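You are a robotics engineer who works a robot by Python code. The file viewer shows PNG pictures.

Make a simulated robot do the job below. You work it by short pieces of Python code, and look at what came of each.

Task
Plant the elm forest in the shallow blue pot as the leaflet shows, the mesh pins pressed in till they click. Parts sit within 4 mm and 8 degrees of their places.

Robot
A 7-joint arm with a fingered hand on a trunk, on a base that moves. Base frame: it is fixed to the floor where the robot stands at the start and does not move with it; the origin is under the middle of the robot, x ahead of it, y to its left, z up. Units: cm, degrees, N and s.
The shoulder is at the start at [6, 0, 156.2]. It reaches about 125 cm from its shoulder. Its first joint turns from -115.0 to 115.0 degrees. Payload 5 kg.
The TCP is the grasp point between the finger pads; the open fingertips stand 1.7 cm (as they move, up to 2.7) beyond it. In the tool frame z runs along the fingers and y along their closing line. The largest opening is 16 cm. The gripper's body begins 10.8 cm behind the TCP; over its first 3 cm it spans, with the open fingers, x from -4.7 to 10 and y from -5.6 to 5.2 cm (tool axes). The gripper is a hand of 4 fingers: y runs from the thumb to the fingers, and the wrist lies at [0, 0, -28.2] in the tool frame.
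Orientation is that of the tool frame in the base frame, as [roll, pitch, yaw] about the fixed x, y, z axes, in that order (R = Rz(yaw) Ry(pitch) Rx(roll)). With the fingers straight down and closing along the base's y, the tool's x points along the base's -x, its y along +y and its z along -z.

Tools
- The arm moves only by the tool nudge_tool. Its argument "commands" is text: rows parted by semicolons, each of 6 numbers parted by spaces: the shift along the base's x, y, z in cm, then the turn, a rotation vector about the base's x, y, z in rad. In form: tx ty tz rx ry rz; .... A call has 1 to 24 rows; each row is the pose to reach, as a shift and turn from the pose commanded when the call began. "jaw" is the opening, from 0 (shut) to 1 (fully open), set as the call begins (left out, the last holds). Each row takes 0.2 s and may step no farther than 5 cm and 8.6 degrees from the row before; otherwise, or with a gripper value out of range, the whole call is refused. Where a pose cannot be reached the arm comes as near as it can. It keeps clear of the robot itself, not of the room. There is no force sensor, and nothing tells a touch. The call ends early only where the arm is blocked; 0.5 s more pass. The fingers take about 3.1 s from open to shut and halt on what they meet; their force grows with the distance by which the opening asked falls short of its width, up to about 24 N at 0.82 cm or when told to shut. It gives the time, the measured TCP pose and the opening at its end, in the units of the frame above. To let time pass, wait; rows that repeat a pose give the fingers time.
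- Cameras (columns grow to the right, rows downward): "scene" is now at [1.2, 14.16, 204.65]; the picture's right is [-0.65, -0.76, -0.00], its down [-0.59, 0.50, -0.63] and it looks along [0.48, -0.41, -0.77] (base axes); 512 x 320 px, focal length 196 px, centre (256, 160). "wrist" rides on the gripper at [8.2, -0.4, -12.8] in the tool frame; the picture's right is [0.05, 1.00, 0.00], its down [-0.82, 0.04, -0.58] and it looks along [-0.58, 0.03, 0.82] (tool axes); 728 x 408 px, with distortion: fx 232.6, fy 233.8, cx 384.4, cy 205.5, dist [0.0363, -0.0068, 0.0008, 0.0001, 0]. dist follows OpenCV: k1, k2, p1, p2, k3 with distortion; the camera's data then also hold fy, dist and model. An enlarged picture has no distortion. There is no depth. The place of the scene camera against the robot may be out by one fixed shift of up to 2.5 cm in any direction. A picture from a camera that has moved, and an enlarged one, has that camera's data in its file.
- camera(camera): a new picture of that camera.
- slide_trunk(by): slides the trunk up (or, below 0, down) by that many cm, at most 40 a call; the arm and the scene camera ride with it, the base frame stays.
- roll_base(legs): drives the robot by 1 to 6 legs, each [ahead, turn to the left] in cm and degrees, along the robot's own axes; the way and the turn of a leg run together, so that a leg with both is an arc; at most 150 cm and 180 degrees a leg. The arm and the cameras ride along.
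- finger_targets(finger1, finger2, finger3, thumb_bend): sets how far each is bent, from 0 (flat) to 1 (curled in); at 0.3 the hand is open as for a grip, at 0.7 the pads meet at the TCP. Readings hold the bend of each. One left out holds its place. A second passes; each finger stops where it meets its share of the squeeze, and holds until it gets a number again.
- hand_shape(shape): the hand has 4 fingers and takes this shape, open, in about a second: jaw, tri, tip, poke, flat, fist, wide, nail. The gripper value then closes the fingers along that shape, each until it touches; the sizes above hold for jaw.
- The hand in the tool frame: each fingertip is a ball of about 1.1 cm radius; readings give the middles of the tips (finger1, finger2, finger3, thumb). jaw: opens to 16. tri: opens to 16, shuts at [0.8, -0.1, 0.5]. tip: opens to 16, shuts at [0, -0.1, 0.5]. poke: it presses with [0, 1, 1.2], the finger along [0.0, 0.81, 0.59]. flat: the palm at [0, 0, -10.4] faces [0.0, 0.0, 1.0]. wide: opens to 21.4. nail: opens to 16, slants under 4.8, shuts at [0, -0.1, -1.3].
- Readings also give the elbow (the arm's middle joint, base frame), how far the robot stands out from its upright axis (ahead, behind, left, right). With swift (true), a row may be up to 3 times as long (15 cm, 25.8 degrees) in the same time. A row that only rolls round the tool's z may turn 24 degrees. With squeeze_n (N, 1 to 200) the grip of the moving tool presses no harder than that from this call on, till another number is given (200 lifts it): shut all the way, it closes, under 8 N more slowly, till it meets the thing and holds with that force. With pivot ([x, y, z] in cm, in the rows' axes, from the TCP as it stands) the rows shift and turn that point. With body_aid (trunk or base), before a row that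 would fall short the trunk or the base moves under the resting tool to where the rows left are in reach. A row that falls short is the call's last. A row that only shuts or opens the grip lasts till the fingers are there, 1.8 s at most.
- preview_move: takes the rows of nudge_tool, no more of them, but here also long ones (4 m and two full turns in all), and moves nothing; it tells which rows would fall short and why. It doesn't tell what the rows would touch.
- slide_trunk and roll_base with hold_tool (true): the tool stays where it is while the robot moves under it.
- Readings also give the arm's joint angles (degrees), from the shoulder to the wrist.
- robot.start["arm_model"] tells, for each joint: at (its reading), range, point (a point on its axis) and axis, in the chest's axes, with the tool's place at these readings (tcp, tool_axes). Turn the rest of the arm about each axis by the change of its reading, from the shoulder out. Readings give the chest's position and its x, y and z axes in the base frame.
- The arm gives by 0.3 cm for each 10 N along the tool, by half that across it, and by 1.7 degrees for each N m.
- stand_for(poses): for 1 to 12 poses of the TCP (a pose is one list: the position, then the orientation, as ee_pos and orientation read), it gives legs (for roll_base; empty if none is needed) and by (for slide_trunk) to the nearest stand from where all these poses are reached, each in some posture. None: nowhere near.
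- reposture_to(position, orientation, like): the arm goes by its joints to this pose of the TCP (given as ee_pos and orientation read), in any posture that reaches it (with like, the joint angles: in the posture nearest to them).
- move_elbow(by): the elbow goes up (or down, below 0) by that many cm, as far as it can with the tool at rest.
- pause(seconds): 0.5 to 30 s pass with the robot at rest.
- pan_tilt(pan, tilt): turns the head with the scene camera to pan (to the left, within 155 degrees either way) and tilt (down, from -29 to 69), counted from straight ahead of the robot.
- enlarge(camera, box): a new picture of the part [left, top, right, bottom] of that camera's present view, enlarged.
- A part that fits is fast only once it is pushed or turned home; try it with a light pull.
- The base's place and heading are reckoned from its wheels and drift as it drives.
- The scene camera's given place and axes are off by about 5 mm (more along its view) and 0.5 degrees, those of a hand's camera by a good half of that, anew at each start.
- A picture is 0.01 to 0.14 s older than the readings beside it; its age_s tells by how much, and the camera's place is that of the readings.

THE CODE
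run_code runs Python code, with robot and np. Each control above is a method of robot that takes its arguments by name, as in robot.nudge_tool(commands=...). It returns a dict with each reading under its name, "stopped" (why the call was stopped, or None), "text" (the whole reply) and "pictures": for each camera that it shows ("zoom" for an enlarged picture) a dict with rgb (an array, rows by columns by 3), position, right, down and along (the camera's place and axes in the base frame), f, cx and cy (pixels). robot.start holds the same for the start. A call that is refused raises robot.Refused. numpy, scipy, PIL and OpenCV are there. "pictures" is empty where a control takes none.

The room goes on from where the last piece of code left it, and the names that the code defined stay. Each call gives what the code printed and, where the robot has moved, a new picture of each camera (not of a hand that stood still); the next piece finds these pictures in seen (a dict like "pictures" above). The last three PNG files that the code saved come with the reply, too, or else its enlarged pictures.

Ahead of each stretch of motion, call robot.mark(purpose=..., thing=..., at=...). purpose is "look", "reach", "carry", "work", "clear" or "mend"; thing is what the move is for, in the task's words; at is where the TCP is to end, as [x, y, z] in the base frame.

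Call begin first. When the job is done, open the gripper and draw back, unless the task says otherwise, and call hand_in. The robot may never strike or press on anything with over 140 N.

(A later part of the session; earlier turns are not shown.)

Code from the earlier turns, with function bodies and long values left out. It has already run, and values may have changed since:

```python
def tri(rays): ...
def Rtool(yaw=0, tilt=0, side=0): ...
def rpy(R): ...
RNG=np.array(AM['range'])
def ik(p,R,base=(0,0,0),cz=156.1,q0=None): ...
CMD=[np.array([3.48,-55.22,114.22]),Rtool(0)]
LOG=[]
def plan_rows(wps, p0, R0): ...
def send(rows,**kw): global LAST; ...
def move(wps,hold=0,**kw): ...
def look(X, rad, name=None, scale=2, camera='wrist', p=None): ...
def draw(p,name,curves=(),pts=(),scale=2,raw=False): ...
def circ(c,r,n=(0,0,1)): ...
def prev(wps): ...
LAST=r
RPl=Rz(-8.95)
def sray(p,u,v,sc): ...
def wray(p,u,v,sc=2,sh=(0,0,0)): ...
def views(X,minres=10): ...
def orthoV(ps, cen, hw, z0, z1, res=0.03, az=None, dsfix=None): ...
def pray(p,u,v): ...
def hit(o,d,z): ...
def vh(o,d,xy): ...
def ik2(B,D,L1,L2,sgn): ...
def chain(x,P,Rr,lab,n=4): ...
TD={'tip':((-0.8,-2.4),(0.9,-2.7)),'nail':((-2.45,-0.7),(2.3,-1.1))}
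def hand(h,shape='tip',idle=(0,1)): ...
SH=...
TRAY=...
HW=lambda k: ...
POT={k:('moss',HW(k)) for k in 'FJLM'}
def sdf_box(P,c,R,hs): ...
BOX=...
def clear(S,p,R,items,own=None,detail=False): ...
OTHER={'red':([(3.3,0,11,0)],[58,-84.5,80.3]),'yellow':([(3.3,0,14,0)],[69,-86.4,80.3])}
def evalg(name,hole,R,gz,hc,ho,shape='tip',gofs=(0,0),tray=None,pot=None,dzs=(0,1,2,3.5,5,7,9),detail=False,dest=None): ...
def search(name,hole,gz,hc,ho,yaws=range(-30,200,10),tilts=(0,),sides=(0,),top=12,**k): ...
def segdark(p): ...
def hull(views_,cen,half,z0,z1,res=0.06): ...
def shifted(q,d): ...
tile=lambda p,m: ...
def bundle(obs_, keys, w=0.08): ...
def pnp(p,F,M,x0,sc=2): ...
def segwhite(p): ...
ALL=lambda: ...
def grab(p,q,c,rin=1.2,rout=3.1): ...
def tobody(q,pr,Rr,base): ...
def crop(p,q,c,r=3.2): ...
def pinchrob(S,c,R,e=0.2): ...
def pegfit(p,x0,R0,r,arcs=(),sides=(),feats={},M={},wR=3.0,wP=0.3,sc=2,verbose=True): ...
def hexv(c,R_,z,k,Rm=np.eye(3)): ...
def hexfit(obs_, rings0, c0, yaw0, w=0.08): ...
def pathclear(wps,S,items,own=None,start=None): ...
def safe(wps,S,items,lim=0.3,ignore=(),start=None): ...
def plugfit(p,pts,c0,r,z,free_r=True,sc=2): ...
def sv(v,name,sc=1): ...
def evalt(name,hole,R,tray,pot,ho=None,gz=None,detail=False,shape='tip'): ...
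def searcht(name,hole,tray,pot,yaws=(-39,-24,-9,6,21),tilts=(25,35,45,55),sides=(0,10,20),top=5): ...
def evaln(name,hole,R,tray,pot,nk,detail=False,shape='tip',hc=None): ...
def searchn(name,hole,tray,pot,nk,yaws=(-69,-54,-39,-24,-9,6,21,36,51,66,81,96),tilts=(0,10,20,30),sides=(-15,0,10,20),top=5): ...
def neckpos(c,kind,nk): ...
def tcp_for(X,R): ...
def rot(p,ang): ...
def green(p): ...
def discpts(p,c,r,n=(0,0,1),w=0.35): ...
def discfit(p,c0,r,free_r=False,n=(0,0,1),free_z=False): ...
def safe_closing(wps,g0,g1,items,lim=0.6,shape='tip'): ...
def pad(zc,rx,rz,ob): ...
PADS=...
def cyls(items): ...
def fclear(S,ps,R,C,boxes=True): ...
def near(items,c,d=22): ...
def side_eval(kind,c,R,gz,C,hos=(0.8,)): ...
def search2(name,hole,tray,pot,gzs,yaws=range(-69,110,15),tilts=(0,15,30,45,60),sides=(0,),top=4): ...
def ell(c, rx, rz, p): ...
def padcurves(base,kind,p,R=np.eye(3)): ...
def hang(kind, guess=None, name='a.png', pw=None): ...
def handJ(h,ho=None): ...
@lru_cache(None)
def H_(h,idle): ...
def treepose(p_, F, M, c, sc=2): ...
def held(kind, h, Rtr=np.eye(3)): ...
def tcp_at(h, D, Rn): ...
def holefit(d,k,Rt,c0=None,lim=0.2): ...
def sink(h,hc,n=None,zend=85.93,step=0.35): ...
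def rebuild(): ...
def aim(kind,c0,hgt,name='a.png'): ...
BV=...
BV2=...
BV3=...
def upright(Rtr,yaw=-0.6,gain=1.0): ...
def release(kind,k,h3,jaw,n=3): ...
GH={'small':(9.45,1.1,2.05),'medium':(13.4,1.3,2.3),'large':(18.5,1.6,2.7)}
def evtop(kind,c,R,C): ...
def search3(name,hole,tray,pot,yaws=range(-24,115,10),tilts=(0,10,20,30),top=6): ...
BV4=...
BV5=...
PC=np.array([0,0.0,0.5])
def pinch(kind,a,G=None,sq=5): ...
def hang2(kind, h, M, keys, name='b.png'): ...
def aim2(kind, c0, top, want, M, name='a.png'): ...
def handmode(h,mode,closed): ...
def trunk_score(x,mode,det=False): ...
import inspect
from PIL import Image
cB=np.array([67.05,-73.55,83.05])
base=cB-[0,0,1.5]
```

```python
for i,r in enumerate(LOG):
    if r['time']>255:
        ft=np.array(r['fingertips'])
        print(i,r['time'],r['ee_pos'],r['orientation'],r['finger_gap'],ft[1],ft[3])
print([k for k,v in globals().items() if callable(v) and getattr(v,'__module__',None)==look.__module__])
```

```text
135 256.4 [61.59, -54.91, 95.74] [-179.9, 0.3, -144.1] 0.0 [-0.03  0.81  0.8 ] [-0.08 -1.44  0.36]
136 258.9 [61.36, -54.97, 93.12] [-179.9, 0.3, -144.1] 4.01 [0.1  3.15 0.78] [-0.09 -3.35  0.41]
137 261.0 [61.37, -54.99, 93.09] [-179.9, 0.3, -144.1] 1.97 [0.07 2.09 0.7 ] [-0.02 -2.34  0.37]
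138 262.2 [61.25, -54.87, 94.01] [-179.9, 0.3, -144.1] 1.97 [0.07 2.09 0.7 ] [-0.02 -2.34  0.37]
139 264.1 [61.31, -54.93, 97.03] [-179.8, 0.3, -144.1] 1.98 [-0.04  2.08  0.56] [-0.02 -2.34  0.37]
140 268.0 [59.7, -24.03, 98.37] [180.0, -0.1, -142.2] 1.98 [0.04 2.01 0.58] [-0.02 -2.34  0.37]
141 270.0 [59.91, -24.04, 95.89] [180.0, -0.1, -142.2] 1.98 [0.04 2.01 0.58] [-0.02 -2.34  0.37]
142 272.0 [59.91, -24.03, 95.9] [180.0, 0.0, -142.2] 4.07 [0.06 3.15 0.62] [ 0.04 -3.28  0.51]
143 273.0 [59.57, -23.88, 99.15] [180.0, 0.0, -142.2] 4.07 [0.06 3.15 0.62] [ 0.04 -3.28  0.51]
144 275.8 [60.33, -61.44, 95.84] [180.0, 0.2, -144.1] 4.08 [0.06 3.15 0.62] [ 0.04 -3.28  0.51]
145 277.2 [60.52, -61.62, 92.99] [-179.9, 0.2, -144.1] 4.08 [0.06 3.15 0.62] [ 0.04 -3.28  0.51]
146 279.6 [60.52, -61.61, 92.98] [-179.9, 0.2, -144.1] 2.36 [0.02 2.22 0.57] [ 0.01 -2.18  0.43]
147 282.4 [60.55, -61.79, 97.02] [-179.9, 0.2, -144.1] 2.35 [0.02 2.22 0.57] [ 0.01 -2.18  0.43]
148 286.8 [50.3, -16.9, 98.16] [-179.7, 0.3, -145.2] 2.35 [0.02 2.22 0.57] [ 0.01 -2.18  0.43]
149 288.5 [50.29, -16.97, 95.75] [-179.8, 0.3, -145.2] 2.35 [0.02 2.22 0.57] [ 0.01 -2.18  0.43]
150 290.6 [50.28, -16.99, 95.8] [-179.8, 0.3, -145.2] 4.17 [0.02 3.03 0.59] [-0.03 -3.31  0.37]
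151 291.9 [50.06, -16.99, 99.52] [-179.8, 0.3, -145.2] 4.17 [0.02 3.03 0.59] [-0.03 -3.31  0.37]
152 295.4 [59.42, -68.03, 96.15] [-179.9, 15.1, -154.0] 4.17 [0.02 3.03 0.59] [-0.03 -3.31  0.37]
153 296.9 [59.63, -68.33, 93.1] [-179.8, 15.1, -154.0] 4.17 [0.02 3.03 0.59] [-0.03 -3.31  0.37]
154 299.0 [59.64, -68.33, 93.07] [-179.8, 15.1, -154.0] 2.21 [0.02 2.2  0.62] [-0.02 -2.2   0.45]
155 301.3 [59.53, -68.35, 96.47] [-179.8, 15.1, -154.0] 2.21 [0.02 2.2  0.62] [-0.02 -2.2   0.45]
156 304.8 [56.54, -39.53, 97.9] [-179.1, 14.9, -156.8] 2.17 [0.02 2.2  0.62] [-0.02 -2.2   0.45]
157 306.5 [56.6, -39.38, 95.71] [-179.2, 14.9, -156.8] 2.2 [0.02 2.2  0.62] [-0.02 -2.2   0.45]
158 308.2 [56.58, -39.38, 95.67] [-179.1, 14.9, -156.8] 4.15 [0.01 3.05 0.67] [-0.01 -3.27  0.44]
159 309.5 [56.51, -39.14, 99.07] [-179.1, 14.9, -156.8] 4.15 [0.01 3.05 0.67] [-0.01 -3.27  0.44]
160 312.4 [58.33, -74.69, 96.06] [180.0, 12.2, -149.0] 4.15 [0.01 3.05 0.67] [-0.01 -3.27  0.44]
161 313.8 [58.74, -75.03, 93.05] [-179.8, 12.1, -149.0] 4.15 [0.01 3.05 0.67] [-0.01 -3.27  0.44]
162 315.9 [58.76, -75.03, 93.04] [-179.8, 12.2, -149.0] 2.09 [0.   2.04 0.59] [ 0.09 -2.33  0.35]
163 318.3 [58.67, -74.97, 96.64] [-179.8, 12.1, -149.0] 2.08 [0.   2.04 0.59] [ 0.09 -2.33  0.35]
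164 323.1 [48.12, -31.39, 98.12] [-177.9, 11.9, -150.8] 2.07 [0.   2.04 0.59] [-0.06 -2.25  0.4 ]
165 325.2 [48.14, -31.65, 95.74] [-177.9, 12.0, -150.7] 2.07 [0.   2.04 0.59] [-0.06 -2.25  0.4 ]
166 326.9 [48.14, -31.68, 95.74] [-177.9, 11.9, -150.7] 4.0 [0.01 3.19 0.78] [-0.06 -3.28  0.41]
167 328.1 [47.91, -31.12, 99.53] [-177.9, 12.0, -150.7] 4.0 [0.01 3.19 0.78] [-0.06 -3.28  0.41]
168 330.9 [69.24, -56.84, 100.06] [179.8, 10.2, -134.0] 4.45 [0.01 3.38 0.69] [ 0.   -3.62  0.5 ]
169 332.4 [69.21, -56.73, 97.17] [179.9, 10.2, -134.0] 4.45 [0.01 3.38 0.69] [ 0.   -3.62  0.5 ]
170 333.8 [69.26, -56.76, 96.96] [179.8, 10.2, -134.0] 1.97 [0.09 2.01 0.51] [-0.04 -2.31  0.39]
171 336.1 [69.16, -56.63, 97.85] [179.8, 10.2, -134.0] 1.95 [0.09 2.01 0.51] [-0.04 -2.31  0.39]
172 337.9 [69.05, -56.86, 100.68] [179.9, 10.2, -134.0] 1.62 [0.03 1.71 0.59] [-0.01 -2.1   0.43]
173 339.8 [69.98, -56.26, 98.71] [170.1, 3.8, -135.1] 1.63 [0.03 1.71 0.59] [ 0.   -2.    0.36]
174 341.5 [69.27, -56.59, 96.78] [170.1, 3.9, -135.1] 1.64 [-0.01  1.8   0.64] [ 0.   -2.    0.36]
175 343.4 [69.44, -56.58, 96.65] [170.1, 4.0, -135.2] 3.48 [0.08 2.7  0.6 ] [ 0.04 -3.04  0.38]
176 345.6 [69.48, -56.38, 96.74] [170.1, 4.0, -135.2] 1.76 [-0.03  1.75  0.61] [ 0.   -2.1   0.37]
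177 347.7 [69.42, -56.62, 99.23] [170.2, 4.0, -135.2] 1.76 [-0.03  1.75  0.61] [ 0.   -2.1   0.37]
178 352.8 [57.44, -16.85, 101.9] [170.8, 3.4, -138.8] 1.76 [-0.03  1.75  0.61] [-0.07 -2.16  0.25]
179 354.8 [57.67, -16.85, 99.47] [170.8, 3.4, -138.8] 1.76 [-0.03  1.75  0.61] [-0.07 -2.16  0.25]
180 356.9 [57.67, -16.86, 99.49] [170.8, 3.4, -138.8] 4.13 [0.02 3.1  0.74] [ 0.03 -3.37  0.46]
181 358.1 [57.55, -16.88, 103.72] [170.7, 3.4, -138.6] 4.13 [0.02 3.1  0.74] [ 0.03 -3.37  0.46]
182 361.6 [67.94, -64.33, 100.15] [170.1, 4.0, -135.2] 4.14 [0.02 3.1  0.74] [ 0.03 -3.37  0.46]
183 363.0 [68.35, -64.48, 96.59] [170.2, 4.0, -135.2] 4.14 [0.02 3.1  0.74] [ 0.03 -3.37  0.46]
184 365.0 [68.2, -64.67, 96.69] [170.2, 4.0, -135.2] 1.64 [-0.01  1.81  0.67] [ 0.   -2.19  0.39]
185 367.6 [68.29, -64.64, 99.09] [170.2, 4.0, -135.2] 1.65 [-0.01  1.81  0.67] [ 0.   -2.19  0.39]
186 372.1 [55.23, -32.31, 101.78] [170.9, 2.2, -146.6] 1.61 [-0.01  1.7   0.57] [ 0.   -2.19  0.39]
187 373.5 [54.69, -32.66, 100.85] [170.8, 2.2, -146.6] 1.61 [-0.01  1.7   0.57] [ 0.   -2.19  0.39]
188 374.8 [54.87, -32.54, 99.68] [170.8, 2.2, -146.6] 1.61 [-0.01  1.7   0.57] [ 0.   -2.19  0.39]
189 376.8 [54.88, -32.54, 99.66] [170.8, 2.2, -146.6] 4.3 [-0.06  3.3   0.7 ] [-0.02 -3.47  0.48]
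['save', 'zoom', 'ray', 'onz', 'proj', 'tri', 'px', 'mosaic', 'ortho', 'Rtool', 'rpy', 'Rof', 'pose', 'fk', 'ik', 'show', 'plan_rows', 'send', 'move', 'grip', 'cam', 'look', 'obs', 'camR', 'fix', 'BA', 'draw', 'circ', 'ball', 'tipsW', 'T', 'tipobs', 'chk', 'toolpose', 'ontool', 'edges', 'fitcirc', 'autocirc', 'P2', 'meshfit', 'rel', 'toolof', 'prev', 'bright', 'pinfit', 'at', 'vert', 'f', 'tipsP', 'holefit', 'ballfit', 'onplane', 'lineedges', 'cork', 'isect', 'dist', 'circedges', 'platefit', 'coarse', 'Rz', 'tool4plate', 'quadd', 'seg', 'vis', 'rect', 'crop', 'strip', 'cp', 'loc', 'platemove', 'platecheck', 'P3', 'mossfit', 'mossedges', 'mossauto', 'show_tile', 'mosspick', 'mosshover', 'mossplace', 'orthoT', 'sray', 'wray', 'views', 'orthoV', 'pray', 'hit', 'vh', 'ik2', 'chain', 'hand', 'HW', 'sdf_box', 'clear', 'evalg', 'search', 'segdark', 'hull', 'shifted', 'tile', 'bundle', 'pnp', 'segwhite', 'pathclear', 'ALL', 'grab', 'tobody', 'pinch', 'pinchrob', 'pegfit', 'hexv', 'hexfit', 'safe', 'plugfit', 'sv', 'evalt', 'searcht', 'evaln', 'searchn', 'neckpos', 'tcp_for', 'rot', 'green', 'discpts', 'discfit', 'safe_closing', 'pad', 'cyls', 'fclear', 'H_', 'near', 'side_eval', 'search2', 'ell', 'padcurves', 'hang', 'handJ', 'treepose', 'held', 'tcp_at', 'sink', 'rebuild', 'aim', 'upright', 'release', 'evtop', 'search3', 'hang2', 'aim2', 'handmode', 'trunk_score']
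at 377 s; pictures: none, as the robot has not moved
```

```python
print(TD, SH['medium'], SH['large']); print(POT)
E=HW('E'); bb=RPl[:,1]
q0=np.array(LAST['joint_angles']) if 'joint_angles' in LAST else None
print(LAST.keys())
```

```text
{'tip': ((-1.2, -2.35), (1.85, -2.2)), 'nail': ((-2.45, -0.7), (2.3, -1.1))} [(1.63, 0, 1.55, 0), (np.float64(0.5852941176470589), np.float64(1.5), np.float64(2.5), np.float64(-0.10294117647058822)), (np.float64(0.5558823529411765), np.float64(2.5), np.float64(3.5), np.float64(-0.30882352941176466)), (np.float64(0.5289473684210526), np.float64(3.5), np.float64(4.5), np.float64(-0.4131578947368421)), (np.float64(0.5026315789473684), np.float64(4.5), np.float64(5.5), np.float64(-0.49210526315789477)), (np.float64(0.47750000000000004), np.float64(5.5), np.float64(6.5), np.float64(-0.4325)), (np.float64(0.4530769230769231), np.float64(6.5), np.float64(7.5), np.float64(-0.31538461538461543)), (np.float64(0.43), np.float64(7.5), np.float64(8.5), np.float64(-0.1)), (np.float64(0.39687500000000003), np.float64(8.5), np.float64(9.5), np.float64(0.12499999999999992)), (np.float64(0.365625), np.float64(9.5), np.float64(10.5), np.float64(0.375)), (np.float64(0.32727272727272727), np.float64(10.5), np.float64(11.5), np.float64(0.5454545454545454)), (np.float64(0.3), np.float64(11.5), np.float64(12.5), np.float64(0.6)), (2.4, 9.765, 10.535, 0.35), (2.04, 9.358, 10.942, 0.35), (1.32, 9.05, 11.25, 0.35), (2.0, 12.485000000000001, 13.115, 0.55), (1.7, 12.152000000000001, 13.448, 0.55), (1.1, 11.9, 13.700000000000001, 0.55), (1.2, 15.1, 15.799999999999999, 0.0), (1.02, 14.729999999999999, 16.169999999999998, 0.0), (0.66, 14.45, 16.45, 0.0)] [(1.98, 0, 1.55, 0), (np.float64(0.7069565217391304), np.float64(1.5), np.float64(2.5), np.float64(-0.10869565217391305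)), (np.float64(0.6808695652173913), np.float64(2.5), np.float64(3.5), np.float64(-0.32608695652173914)), (np.float64(0.6552), np.float64(3.5), np.float64(4.5), np.float64(-0.524)), (np.float64(0.6312), np.float64(4.5), np.float64(5.5), np.float64(-0.644)), (np.float64(0.6072), np.float64(5.5), np.float64(6.5), np.float64(-0.764)), (np.float64(0.586), np.float64(6.5), np.float64(7.5), np.float64(-0.765)), (np.float64(0.5660000000000001), np.float64(7.5), np.float64(8.5), np.float64(-0.715)), (np.float64(0.5352941176470589), np.float64(8.5), np.float64(9.5), np.float64(-0.5352941176470589)), (np.float64(0.5), np.float64(9.5), np.float64(10.5), np.float64(-0.3)), (np.float64(0.475), np.float64(10.5), np.float64(11.5), np.float64(-0.018749999999999933)), (np.float64(0.4473684210526316), np.float64(11.5), np.float64(12.5), np.float64(0.2447368421052632)), (np.float64(0.41578947368421054), np.float64(12.5), np.float64(13.5), np.float64(0.481578947368421)), (np.float64(0.38333333333333336), np.float64(13.5), np.float64(14.5), np.float64(0.65)), (np.float64(0.35), np.float64(14.5), np.float64(15.5), np.float64(0.75)), (3.15, 12.76, 13.74, 0.6), (2.6774999999999998, 12.242, 14.258, 0.6), (1.7325000000000002, 11.85, 14.65, 0.6), (2.65, 16.5475, 17.3525, 0.85), (2.2525, 16.122, 17.778, 0.85), (1.4575, 15.799999999999999, 18.099999999999998, 0.85), (1.6, 20.25, 20.950000000000003, 0.0), (1.36, 19.880000000000003, 21.32, 0.0), (0.8800000000000001, 19.6, 21.6, 0.0)]
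{'F': ('moss', array([ 50.99572587, -36.45231135,  85.        ])), 'J': ('moss', array([ 45.37983278, -14.8371131 ,  85.        ])), 'L': ('moss', array([ 43.97865925, -26.94720246,  85.        ])), 'M': ('moss', array([ 42.84237898, -32.82101267,  85.        ])), 'G': ('dark', array([ 50.6030774 , -41.44872821,  84.4       ])), 'K': ('white', array([ 45.25723351, -21.39177359,  84.4       ])), 'N': ('lantern', array([ 43.37804136, -39.68055539,  84.3       ])), 'R': ('roof', array([ 43.37804136, -39.68055539,  88.34      ])), 'A': ('small', array([ 59.57002869, -23.8481903 ,  84.4       ])), 'H': ('small', array([ 50.03326435, -16.78987828,  84.4       ])), 'B': ('small', array([ 56.44317764, -39.24562189,  84.4       ])), 'I': ('small', array([ 48.04405119, -31.33151688,  84.4       ])), 'C': ('medium', array([ 57.36070309, -17.23110015,  84.4       ])), 'D': ('medium', array([ 54.96286762, -32.43143905,  84.4       ]))}
dict_keys(['stopped', 'text', 'time', 'ee_pos', 'orientation', 'finger_gap', 'shape', 'bend', 'fingertips', 'joint angles', 'elbow', "joints allow a turn about the tool's z of", 'trunk travel left (down, up)', 'robot x, y, heading', 'stands out', 'chest position', 'chest axes', 'head pan, tilt', 'pictures'])
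at 377 s; pictures: none, as the robot has not moved
```

```python
Cp=cyls(POT);Co=cyls(OTHER);qn=np.array(LAST['joint angles'])
gN=np.array([0,0,13.85])+0.73*bb   # neck centre from the disc
for yaw in (-40,-30,-20,-9,0,10,20,30,40,51):
    out=[]
    for tilt in (10,18,26):
        R=Rtool(yaw,tilt,3)
        g=np.r_[E[:2],85.92]+gN-R@PC
        c1=fclear(hand(3.3,'tip',(0,)),g+np.outer([0,1,2,3,5],[0,0,1]),R,Cp)
        c2=fclear(hand(1.8,'tip',(0,1)),g+np.outer([0,1,2,3,5],[0,0,1]),R,Cp)
        gt=cB+gN-R@PC
        q,e=ik(gt,R,cz=130.28,q0=qn);q2,e2=ik(gt+[0,0,8],R,cz=130.28,q0=q)
        out.append('%5.2f %5.2f e%.1f/%.1f q4 %3.0f'%(c1,c2,e,e2,q[3]))
    print(yaw,' | '.join(out))
print(RNG)
R=Rtool(0,0,3);print(R@[0,3,0], rpy(R))
```

```text
-40  0.54  1.25 e0.0/0.0 q4  50 |  0.52  1.17 e0.0/0.0 q4  61 |  0.51  0.82 e0.0/0.0 q4  70
-30  0.86  0.60 e0.0/0.0 q4  48 |  0.96  0.66 e0.0/0.0 q4  59 |  1.04  0.76 e0.0/0.0 q4  68
-20  1.49  0.43 e0.0/0.0 q4  46 |  1.61  0.60 e0.0/0.0 q4  57 |  1.72  0.82 e0.0/0.0 q4  65
-9  2.34  1.19 e0.0/0.0 q4  42 |  2.45  1.44 e0.0/0.0 q4  53 |  2.54  1.69 e0.0/0.0 q4  60
0  2.08  2.23 e0.0/0.0 q4  39 |  2.20  2.46 e0.0/0.0 q4  48 |  2.19  2.73 e0.0/0.0 q4  55
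10  1.53  2.70 e0.0/0.0 q4  35 |  1.61  2.79 e0.0/0.0 q4  43 |  1.68  2.86 e0.0/0.0 q4  48
20  1.31  2.50 e0.0/0.0 q4  29 |  1.27  2.45 e0.0/0.0 q4  35 |  1.24  2.41 e0.0/0.0 q4  39
30  1.52  2.56 e0.0/0.0 q4  20 |  1.37  2.38 e0.0/0.0 q4  24 |  1.22  2.16 e0.0/0.0 q4  25
40  2.09  2.89 e0.4/0.3 q4  11 |  1.86  2.57 e0.6/0.5 q4  10 |  1.52  2.20 e1.0/0.8 q4  10
51  2.96  3.49 e1.0/1.0 q4  10 |  2.65  3.08 e1.8/1.7 q4  10 |  2.24  2.60 e2.7/2.4 q4  10
[[-112.  112.]
 [ -18.  155.]
 [-147.  147.]
 [   2.  147.]
 [-164.  164.]
 [-115.  115.]
 [-172.  172.]]
[0.         2.9958886  0.15700787] [ 177.    0. -180.]
at 377 s; pictures: none, as the robot has not moved
```

```python
RL=Rtool(-6,18,3);GL=cB+gN-RL@PC;print(GL)
up=CMD[0]+[0,0,4.4]+0.2*CMD[1][:,1]
pre=GL+[0,0,7.5]
w1=[(up,None,1.3)]
w2=[(np.array([57,-45,107.5]),Rtool(20,12,-5),4.0,1.5),(pre+[-1.0,2.5,2.2],RL,4.0,1.0),(pre,RL,1.8)]
S=hand(3.4,'tip',(0,1))
safe(w1,hand(2.15,'tip',(0,1)),ALL(),0.3)
safe(w2,S,ALL(),1.0,start=(up,CMD[1]))
t=prev(w1+w2)
```

```text
[ 67.00738112 -72.83878436  97.37487656]
4 rows [('D', (0.96, 1, 1)), ('B', (2.76, 1, 0)), ('I', (4.48, 2, 0)), ('C', (5.61, 3, 0))]
12 rows [('big', (1.54, 1, 11)), ('D', (2.99, 2, 0)), ('B', (5.93, 1, 0)), ('C', (7.18, 3, 0)), ('I', (7.37, 3, 1))]
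16 every row is in reach
fingertips at the last pose, as now bent (base frame): [[64.8, -60.2, 106.0], [67.5, -69.5, 104.4], [70.5, -61.0, 107.5], [66.8, -76.3, 104.2]]
at 377 s; pictures: scene, wrist
```

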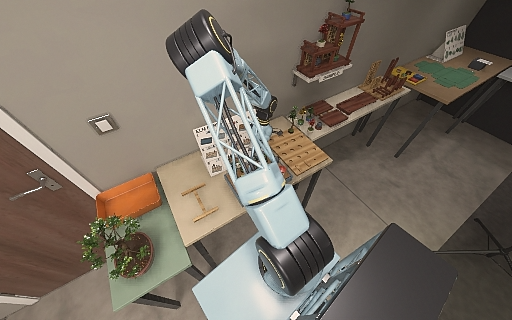

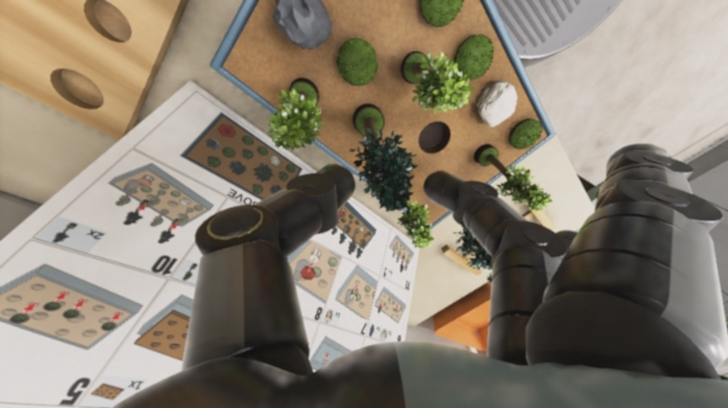

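```python
robot.mark(purpose='clear',thing='medium tree',at=list(up))
move(w1,jaw=0.44)
robot.mark(purpose='reach',thing='large tree',at=list(GL))
w2=[(np.array([57,-45,108.0]),Rtool(20,12,-5),4.0,1.5),(pre+[-1.0,2.5,3.0],RL,4.0,1.0),(pre,RL,1.8)]
safe(w2,S,ALL(),1.0)
move(w2)
L1=aim2('large',cB,gN,PC+[0,0,7.5]@RL*-1,{},name=None)
draw(L1['q'],'a.png',padcurves(L1['c']-[0,0,1.5],'large',L1['q'])+[circ(L1['c'],1.83)])
draw(L1['d'],'b.png',[circ(L1['c'],1.83)])
```

```text
t 378.1 pos [54.69, -32.59, 103.93] ori [170.9, 2.2, -146.6] gap 6.9 stopped None
 tips [[2.98, 12.44, -1.43], [-0.07, 4.49, 0.73], [-3.04, 12.13, -1.28], [-0.03, -4.73, 0.53]] bend [0.02, 0.53, 0.03, 0.53] q [2.8, 45.6, -44.3, 110.0, -134.6, -53.3, -17.0] chest [0.13, -0.1, 130.27]
 cmd [ 54.73 -32.44 103.98] err [-0.04 -0.15 -0.05] [-0.17  0.17  0.08]
13 rows [('big', (1.66, 1, 12)), ('D', (3.11, 2, 0)), ('B', (5.95, 1, 0)), ('C', (7.2, 3, 0)), ('I', (7.6, 3, 1))]
t 381.1 pos [66.93, -72.8, 104.82] ori [177.1, 17.7, 174.1] gap 6.93 stopped None
 tips [[2.98, 12.44, -1.43], [-0.07, 4.49, 0.73], [-3.04, 12.13, -1.28], [-0.03, -4.73, 0.53]] bend [0.02, 0.53, 0.03, 0.53] q [37.4, 70.8, -44.4, 51.9, -116.6, -67.8, 15.6] chest [0.1, -0.04, 130.28]
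 cmd [ 67.01 -72.84 104.87] err [-0.08  0.04 -0.05] [-0.06  0.31  0.07]
disc [ 67.02 -73.67  83.09] free z 83.09 n 56 top pad in tool [ 2.33 -0.51  7.6 ] off [ 0.01 -0.13 -0.03]
at 381 s; pictures: scene, wrist, a.png, b.png
```

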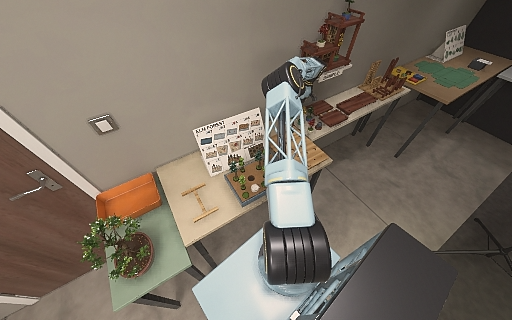

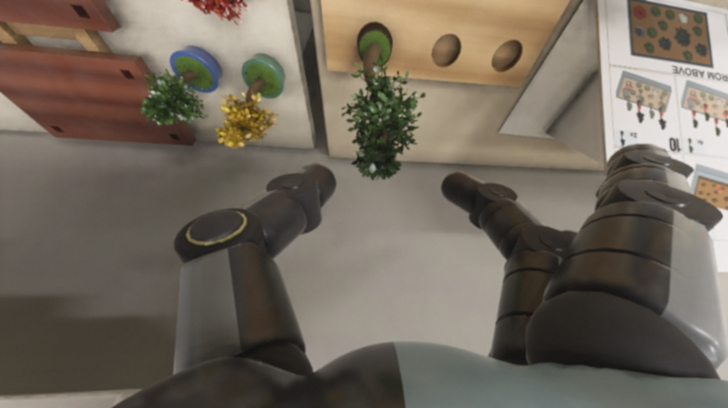

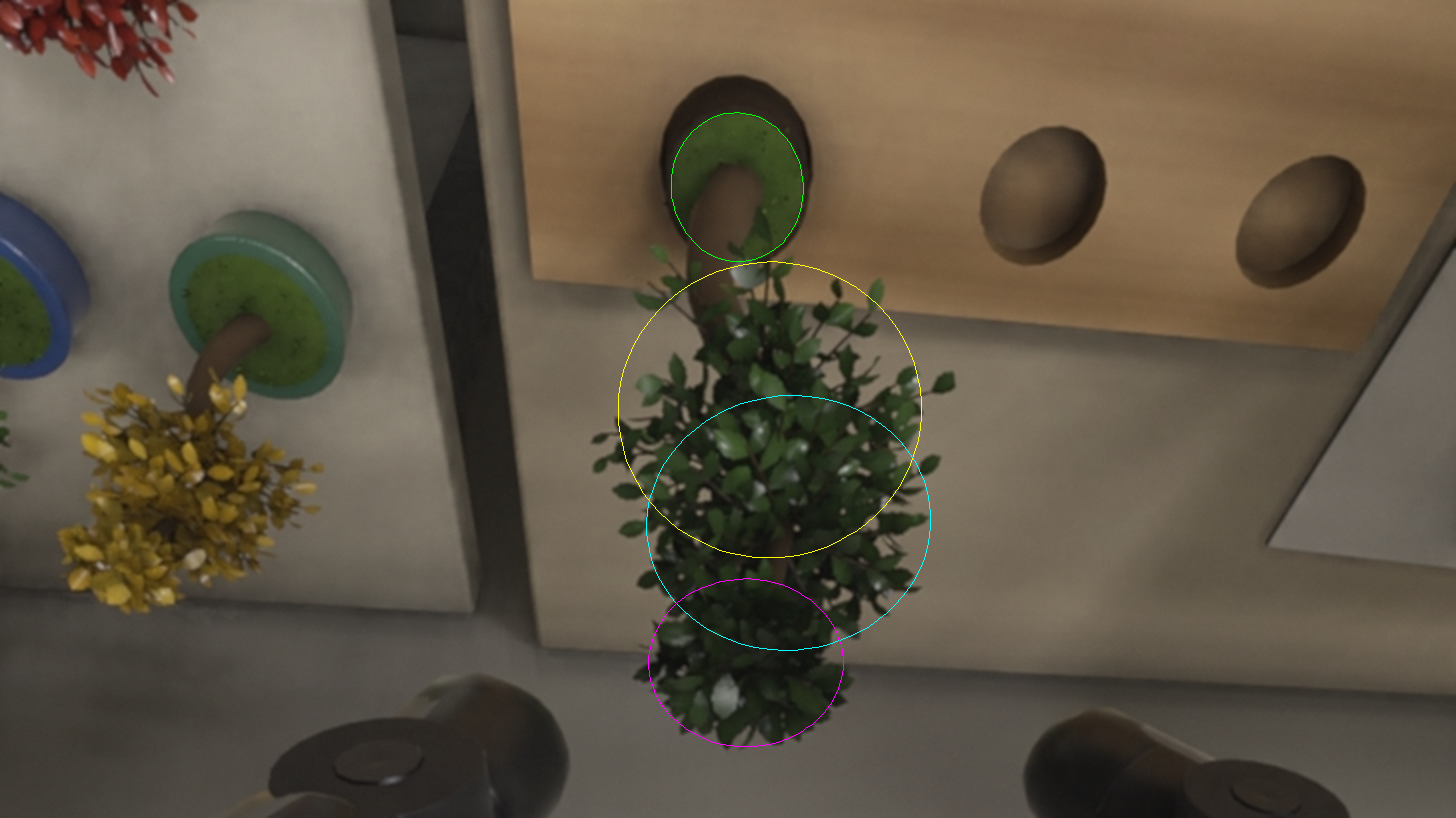

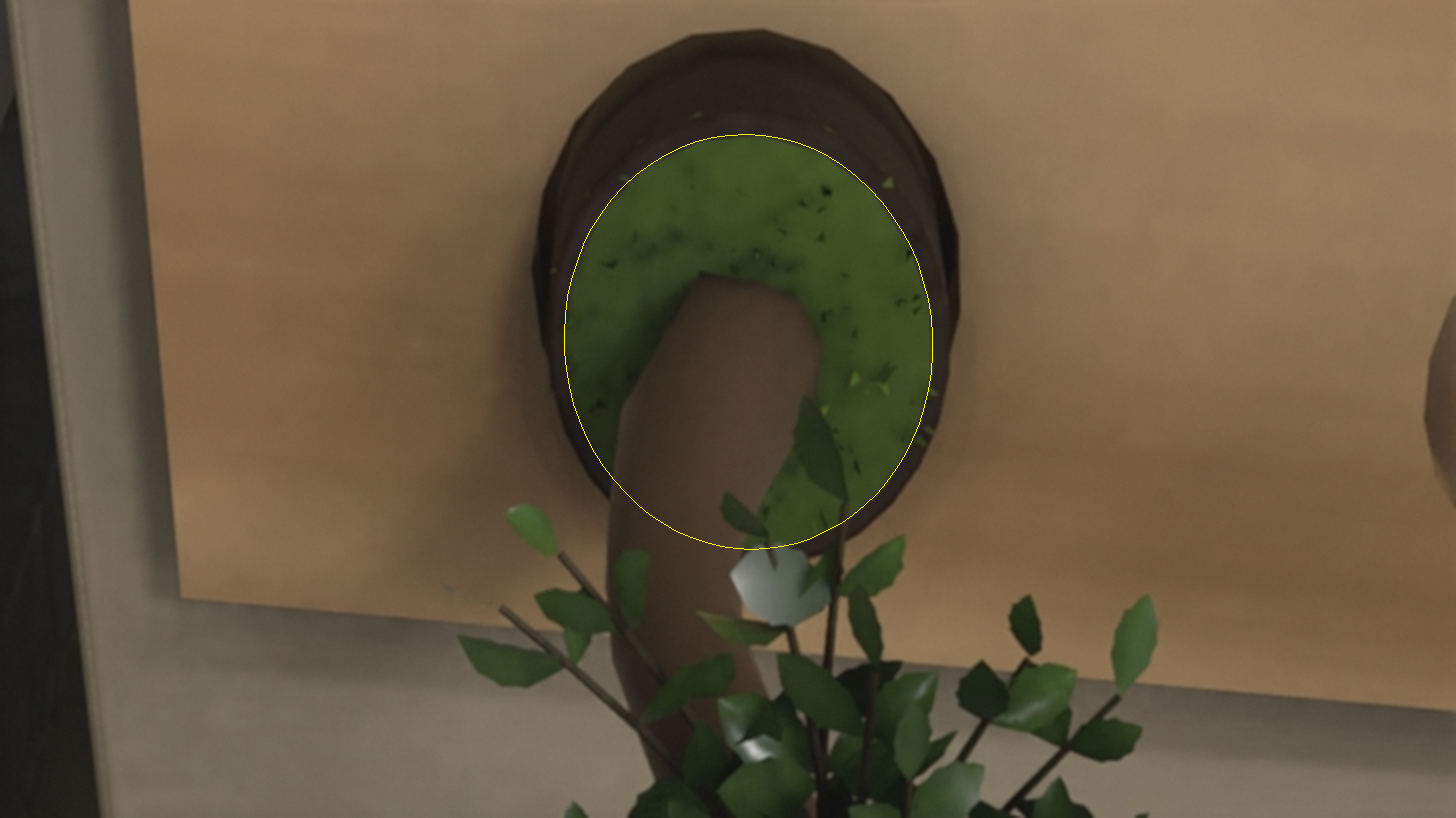

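```python
L1['cr']=look(L1['c']+[0,0.7,14.5],5.2,'c.png',p=L1['pw'])
GL=L1['G']-[0,0,7.5];print(GL)
robot.mark(purpose='reach',thing='large tree',at=list(GL))
move([(GL+[0,0,1.2],None,1.5),(GL,None,0.7)])
L2=aim2('large',L1['c'],gN,PC,{},name=None)
L2['cr']=look(L2['c']+[0,0.7,14.0],5.8,p=L2['pw'])
draw(L2['cr'],'a.png',padcurves(L2['c']-[0,0,1.5],'large',L2['cr']),[L2['c']+gN])
draw(L2['q'],'b.png',[circ(L2['c'],1.83)])
```

```text
[ 66.97738109 -72.96991655  97.39178915]
t 382.8 pos [66.87, -73.06, 97.35] ori [177.0, 17.9, 174.1] gap 6.93 stopped None
 tips [[2.98, 12.44, -1.43], [-0.07, 4.49, 0.73], [-3.04, 12.13, -1.28], [-0.03, -4.73, 0.53]] bend [0.02, 0.53, 0.03, 0.53] q [38.7, 75.2, -41.6, 50.9, -115.7, -63.4, 14.1] chest [-0.05, 0.1, 130.06]
 cmd [ 66.98 -72.97  97.39] err [-0.11 -0.09 -0.04] [0.01 0.1  0.1 ]
disc [ 66.97 -73.65  83.06] free z 83.03 n 56 top pad in tool [0.06 0.14 0.44] off [ 0.06  0.14 -0.06]
at 383 s; pictures: scene, wrist, c.png, a.png, b.png
```

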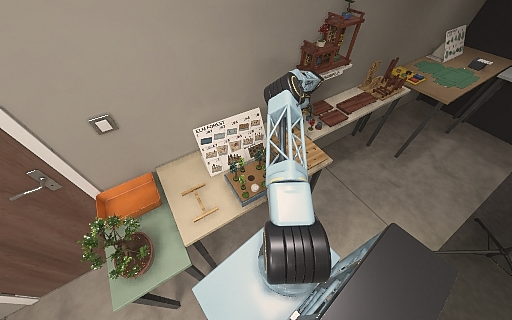

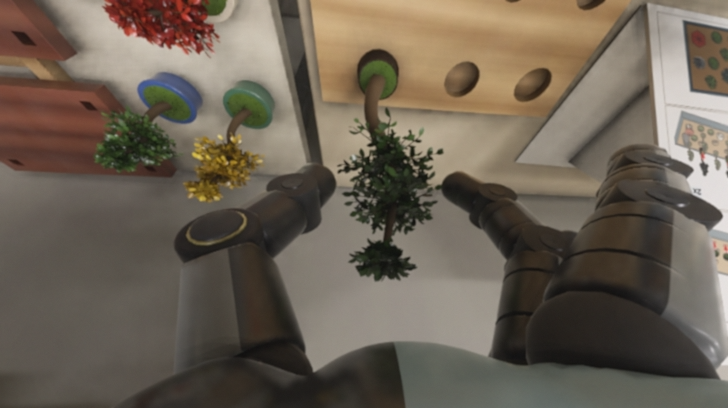

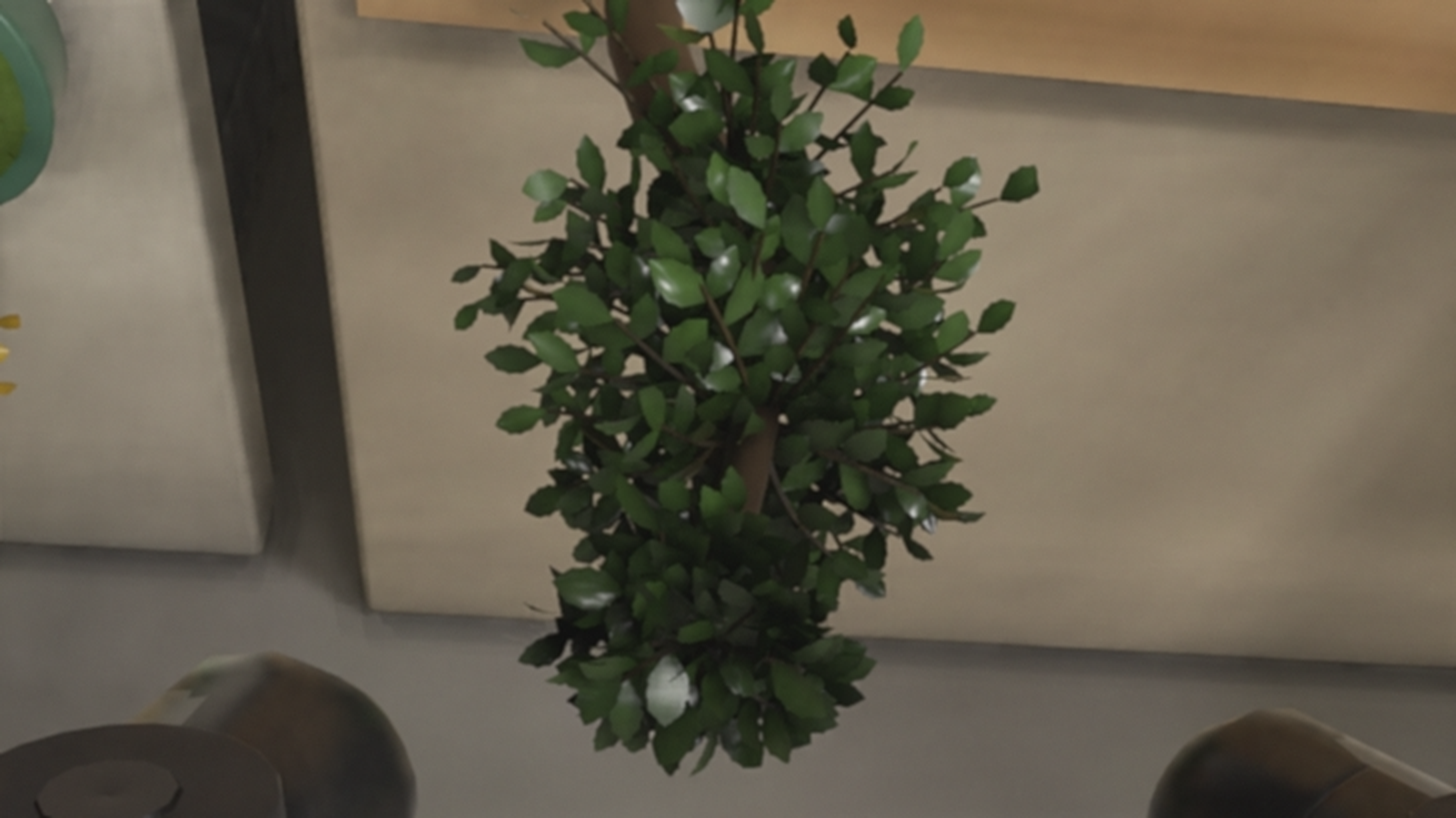

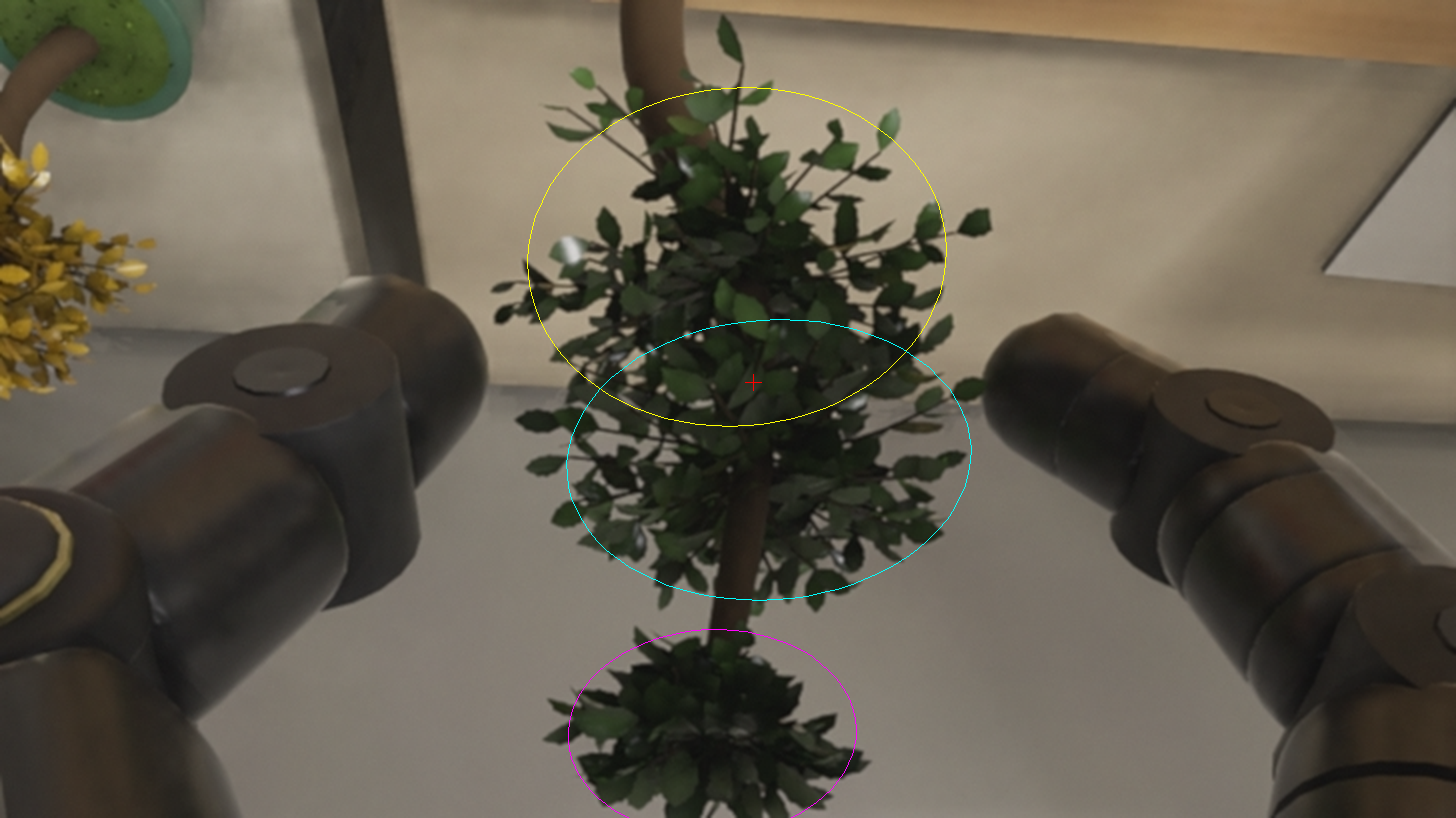

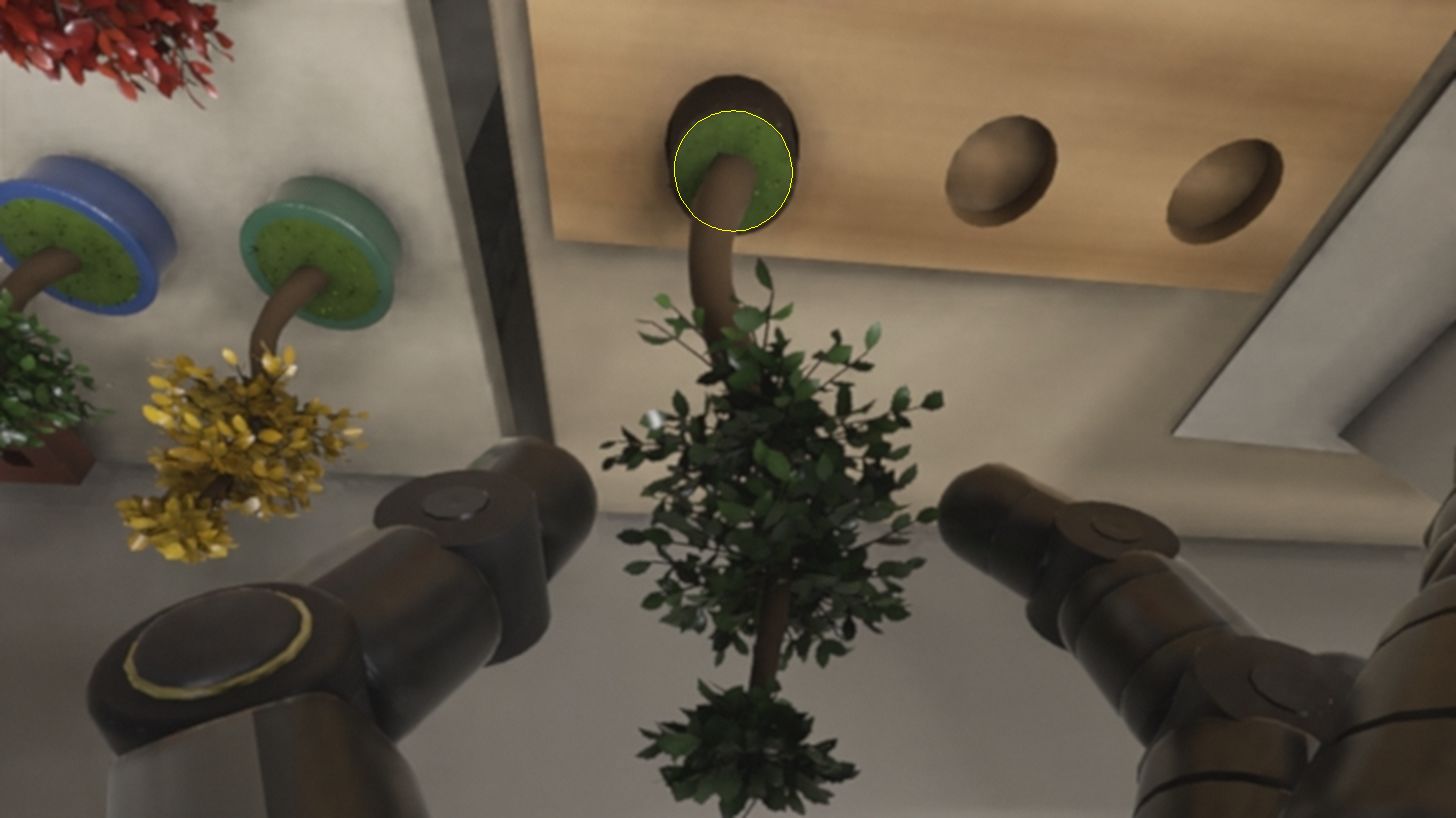

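```python
F1={'a':(1021,183),'b':(909,42),'c':(548,54),'d':(465,274),'e':(466,316),'f':(996,316),'g':(511,359),'h':(518,419),'i':(542,502),'j':(746,196),'k':(544,186),'l':(587,588),'m':(848,31)}
F2={'a':(975,222),'b':(889,128),'c':(568,132),'d':(502,288),'e':(505,314),'f':(968,388),'g':(538,421),'h':(546,465),'i':(567,514),'j':(750,315),'k':(568,250),'l':(608,722),'m':(835,129)}
F3={'a':(1281,513),'b':(1199,311),'m':(1113,250),'j':(738,293)}
ML={}
for k in F1:
    rs=[wray(L1['cr'],*F1[k],sh=-L1['c']),wray(L2['cr'],*F2[k],sh=-L2['c'])]
    X,e=tri(rs);s=''
    if k in F3:
        X3,e3=tri(rs+[wray(BV3['mid'],*F3[k],sh=-np.r_[BV3['c'][:2],83.0])]);s=(RPl.T@X3).round(2),np.round(e3,2)
    ML[k]=X;print(k,(RPl.T@X).round(2),np.round(e,2),s)
ft=np.array(LAST['fingertips'])
for t in (ft[1],ft[3]): print((RPl.T@(L2['tp']+L2['Rt']@t-L2['c'])).round(2))
```

```text
a [-1.05  4.09 11.35] [0.02 0.02] (array([-1.05,  4.09, 11.35]), array([0.02, 0.02, 0.  ]))
b [-2.75  2.3  11.65] [0. 0.] (array([-2.76,  2.29, 11.64]), array([0.01, 0.01, 0.02]))
c [-2.01 -1.95 11.25] [0.03 0.03] 
d [ 0.84 -2.97 11.42] [0.01 0.01] 
e [ 1.54 -2.97 11.29] [0.01 0.01] 
f [-1.39  3.24 14.99] [0.02 0.02] 
g [-0.37 -2.16 15.04] [0.01 0.01] 
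h [ 0.26 -2.06 15.26] [0. 0.] 
i [ 1.46 -1.78 15.21] [0. 0.] 
j [-2.59  0.27 15.14] [0.01 0.01] (array([-2.62,  0.26, 15.17]), array([0.02, 0.01, 0.01]))
k [-1.13 -1.9  12.64] [0.01 0.01] 
l [-0.82 -1.18 19.33] [0. 0.] 
m [-2.99  1.48 12.08] [0.02 0.02] (array([-3.01,  1.48, 12.09]), array([0.03, 0.02, 0.03]))
[-0.09  5.09 13.83]
[ 0.44 -4.11 13.55]
at 383 s; pictures: none, as the robot has not moved
```

```python
GL=CMD[0]+RPl@np.array([-0.1,0.05,0.15])
robot.mark(purpose='reach',thing='large tree',at=list(GL))
r=send([(GL.copy(),CMD[1].copy())]*9,jaw=0,squeeze_n=5)
L3=hang2('large',L2,ML,None)
L3['cr']=look(L2['c']+[0,0.7,14.0],5.8,p=L3['pw'])
draw(L3['cr'],'a.png',[],[L2['c']+ML[k] for k in ML])
draw(L3['d'],'b.png',[circ(L3['c'],1.83)])
```

```text
t 385.0 pos [66.83, -72.91, 97.63] ori [177.0, 17.9, 174.1] gap 4.21 stopped None
 tips [[2.97, 10.4, -0.01], [-0.04, 3.25, 0.72], [-3.03, 10.47, 0.06], [0.01, -3.44, 0.41]] bend [0.19, 0.59, 0.19, 0.59] q [38.5, 74.8, -41.7, 51.6, -115.7, -63.4, 13.8] chest [-0.04, 0.1, 130.06]
 cmd [ 66.89 -72.9   97.54] err [-0.06 -0.01  0.09] [0.01 0.1  0.1 ]
disc [ 67.04 -73.38  83.08] in tool [ 4.3  -1.24 13.74] was [ 4.35 -1.28 13.56] fit 0.007 55
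at 385 s; pictures: scene, wrist, a.png, b.png
```

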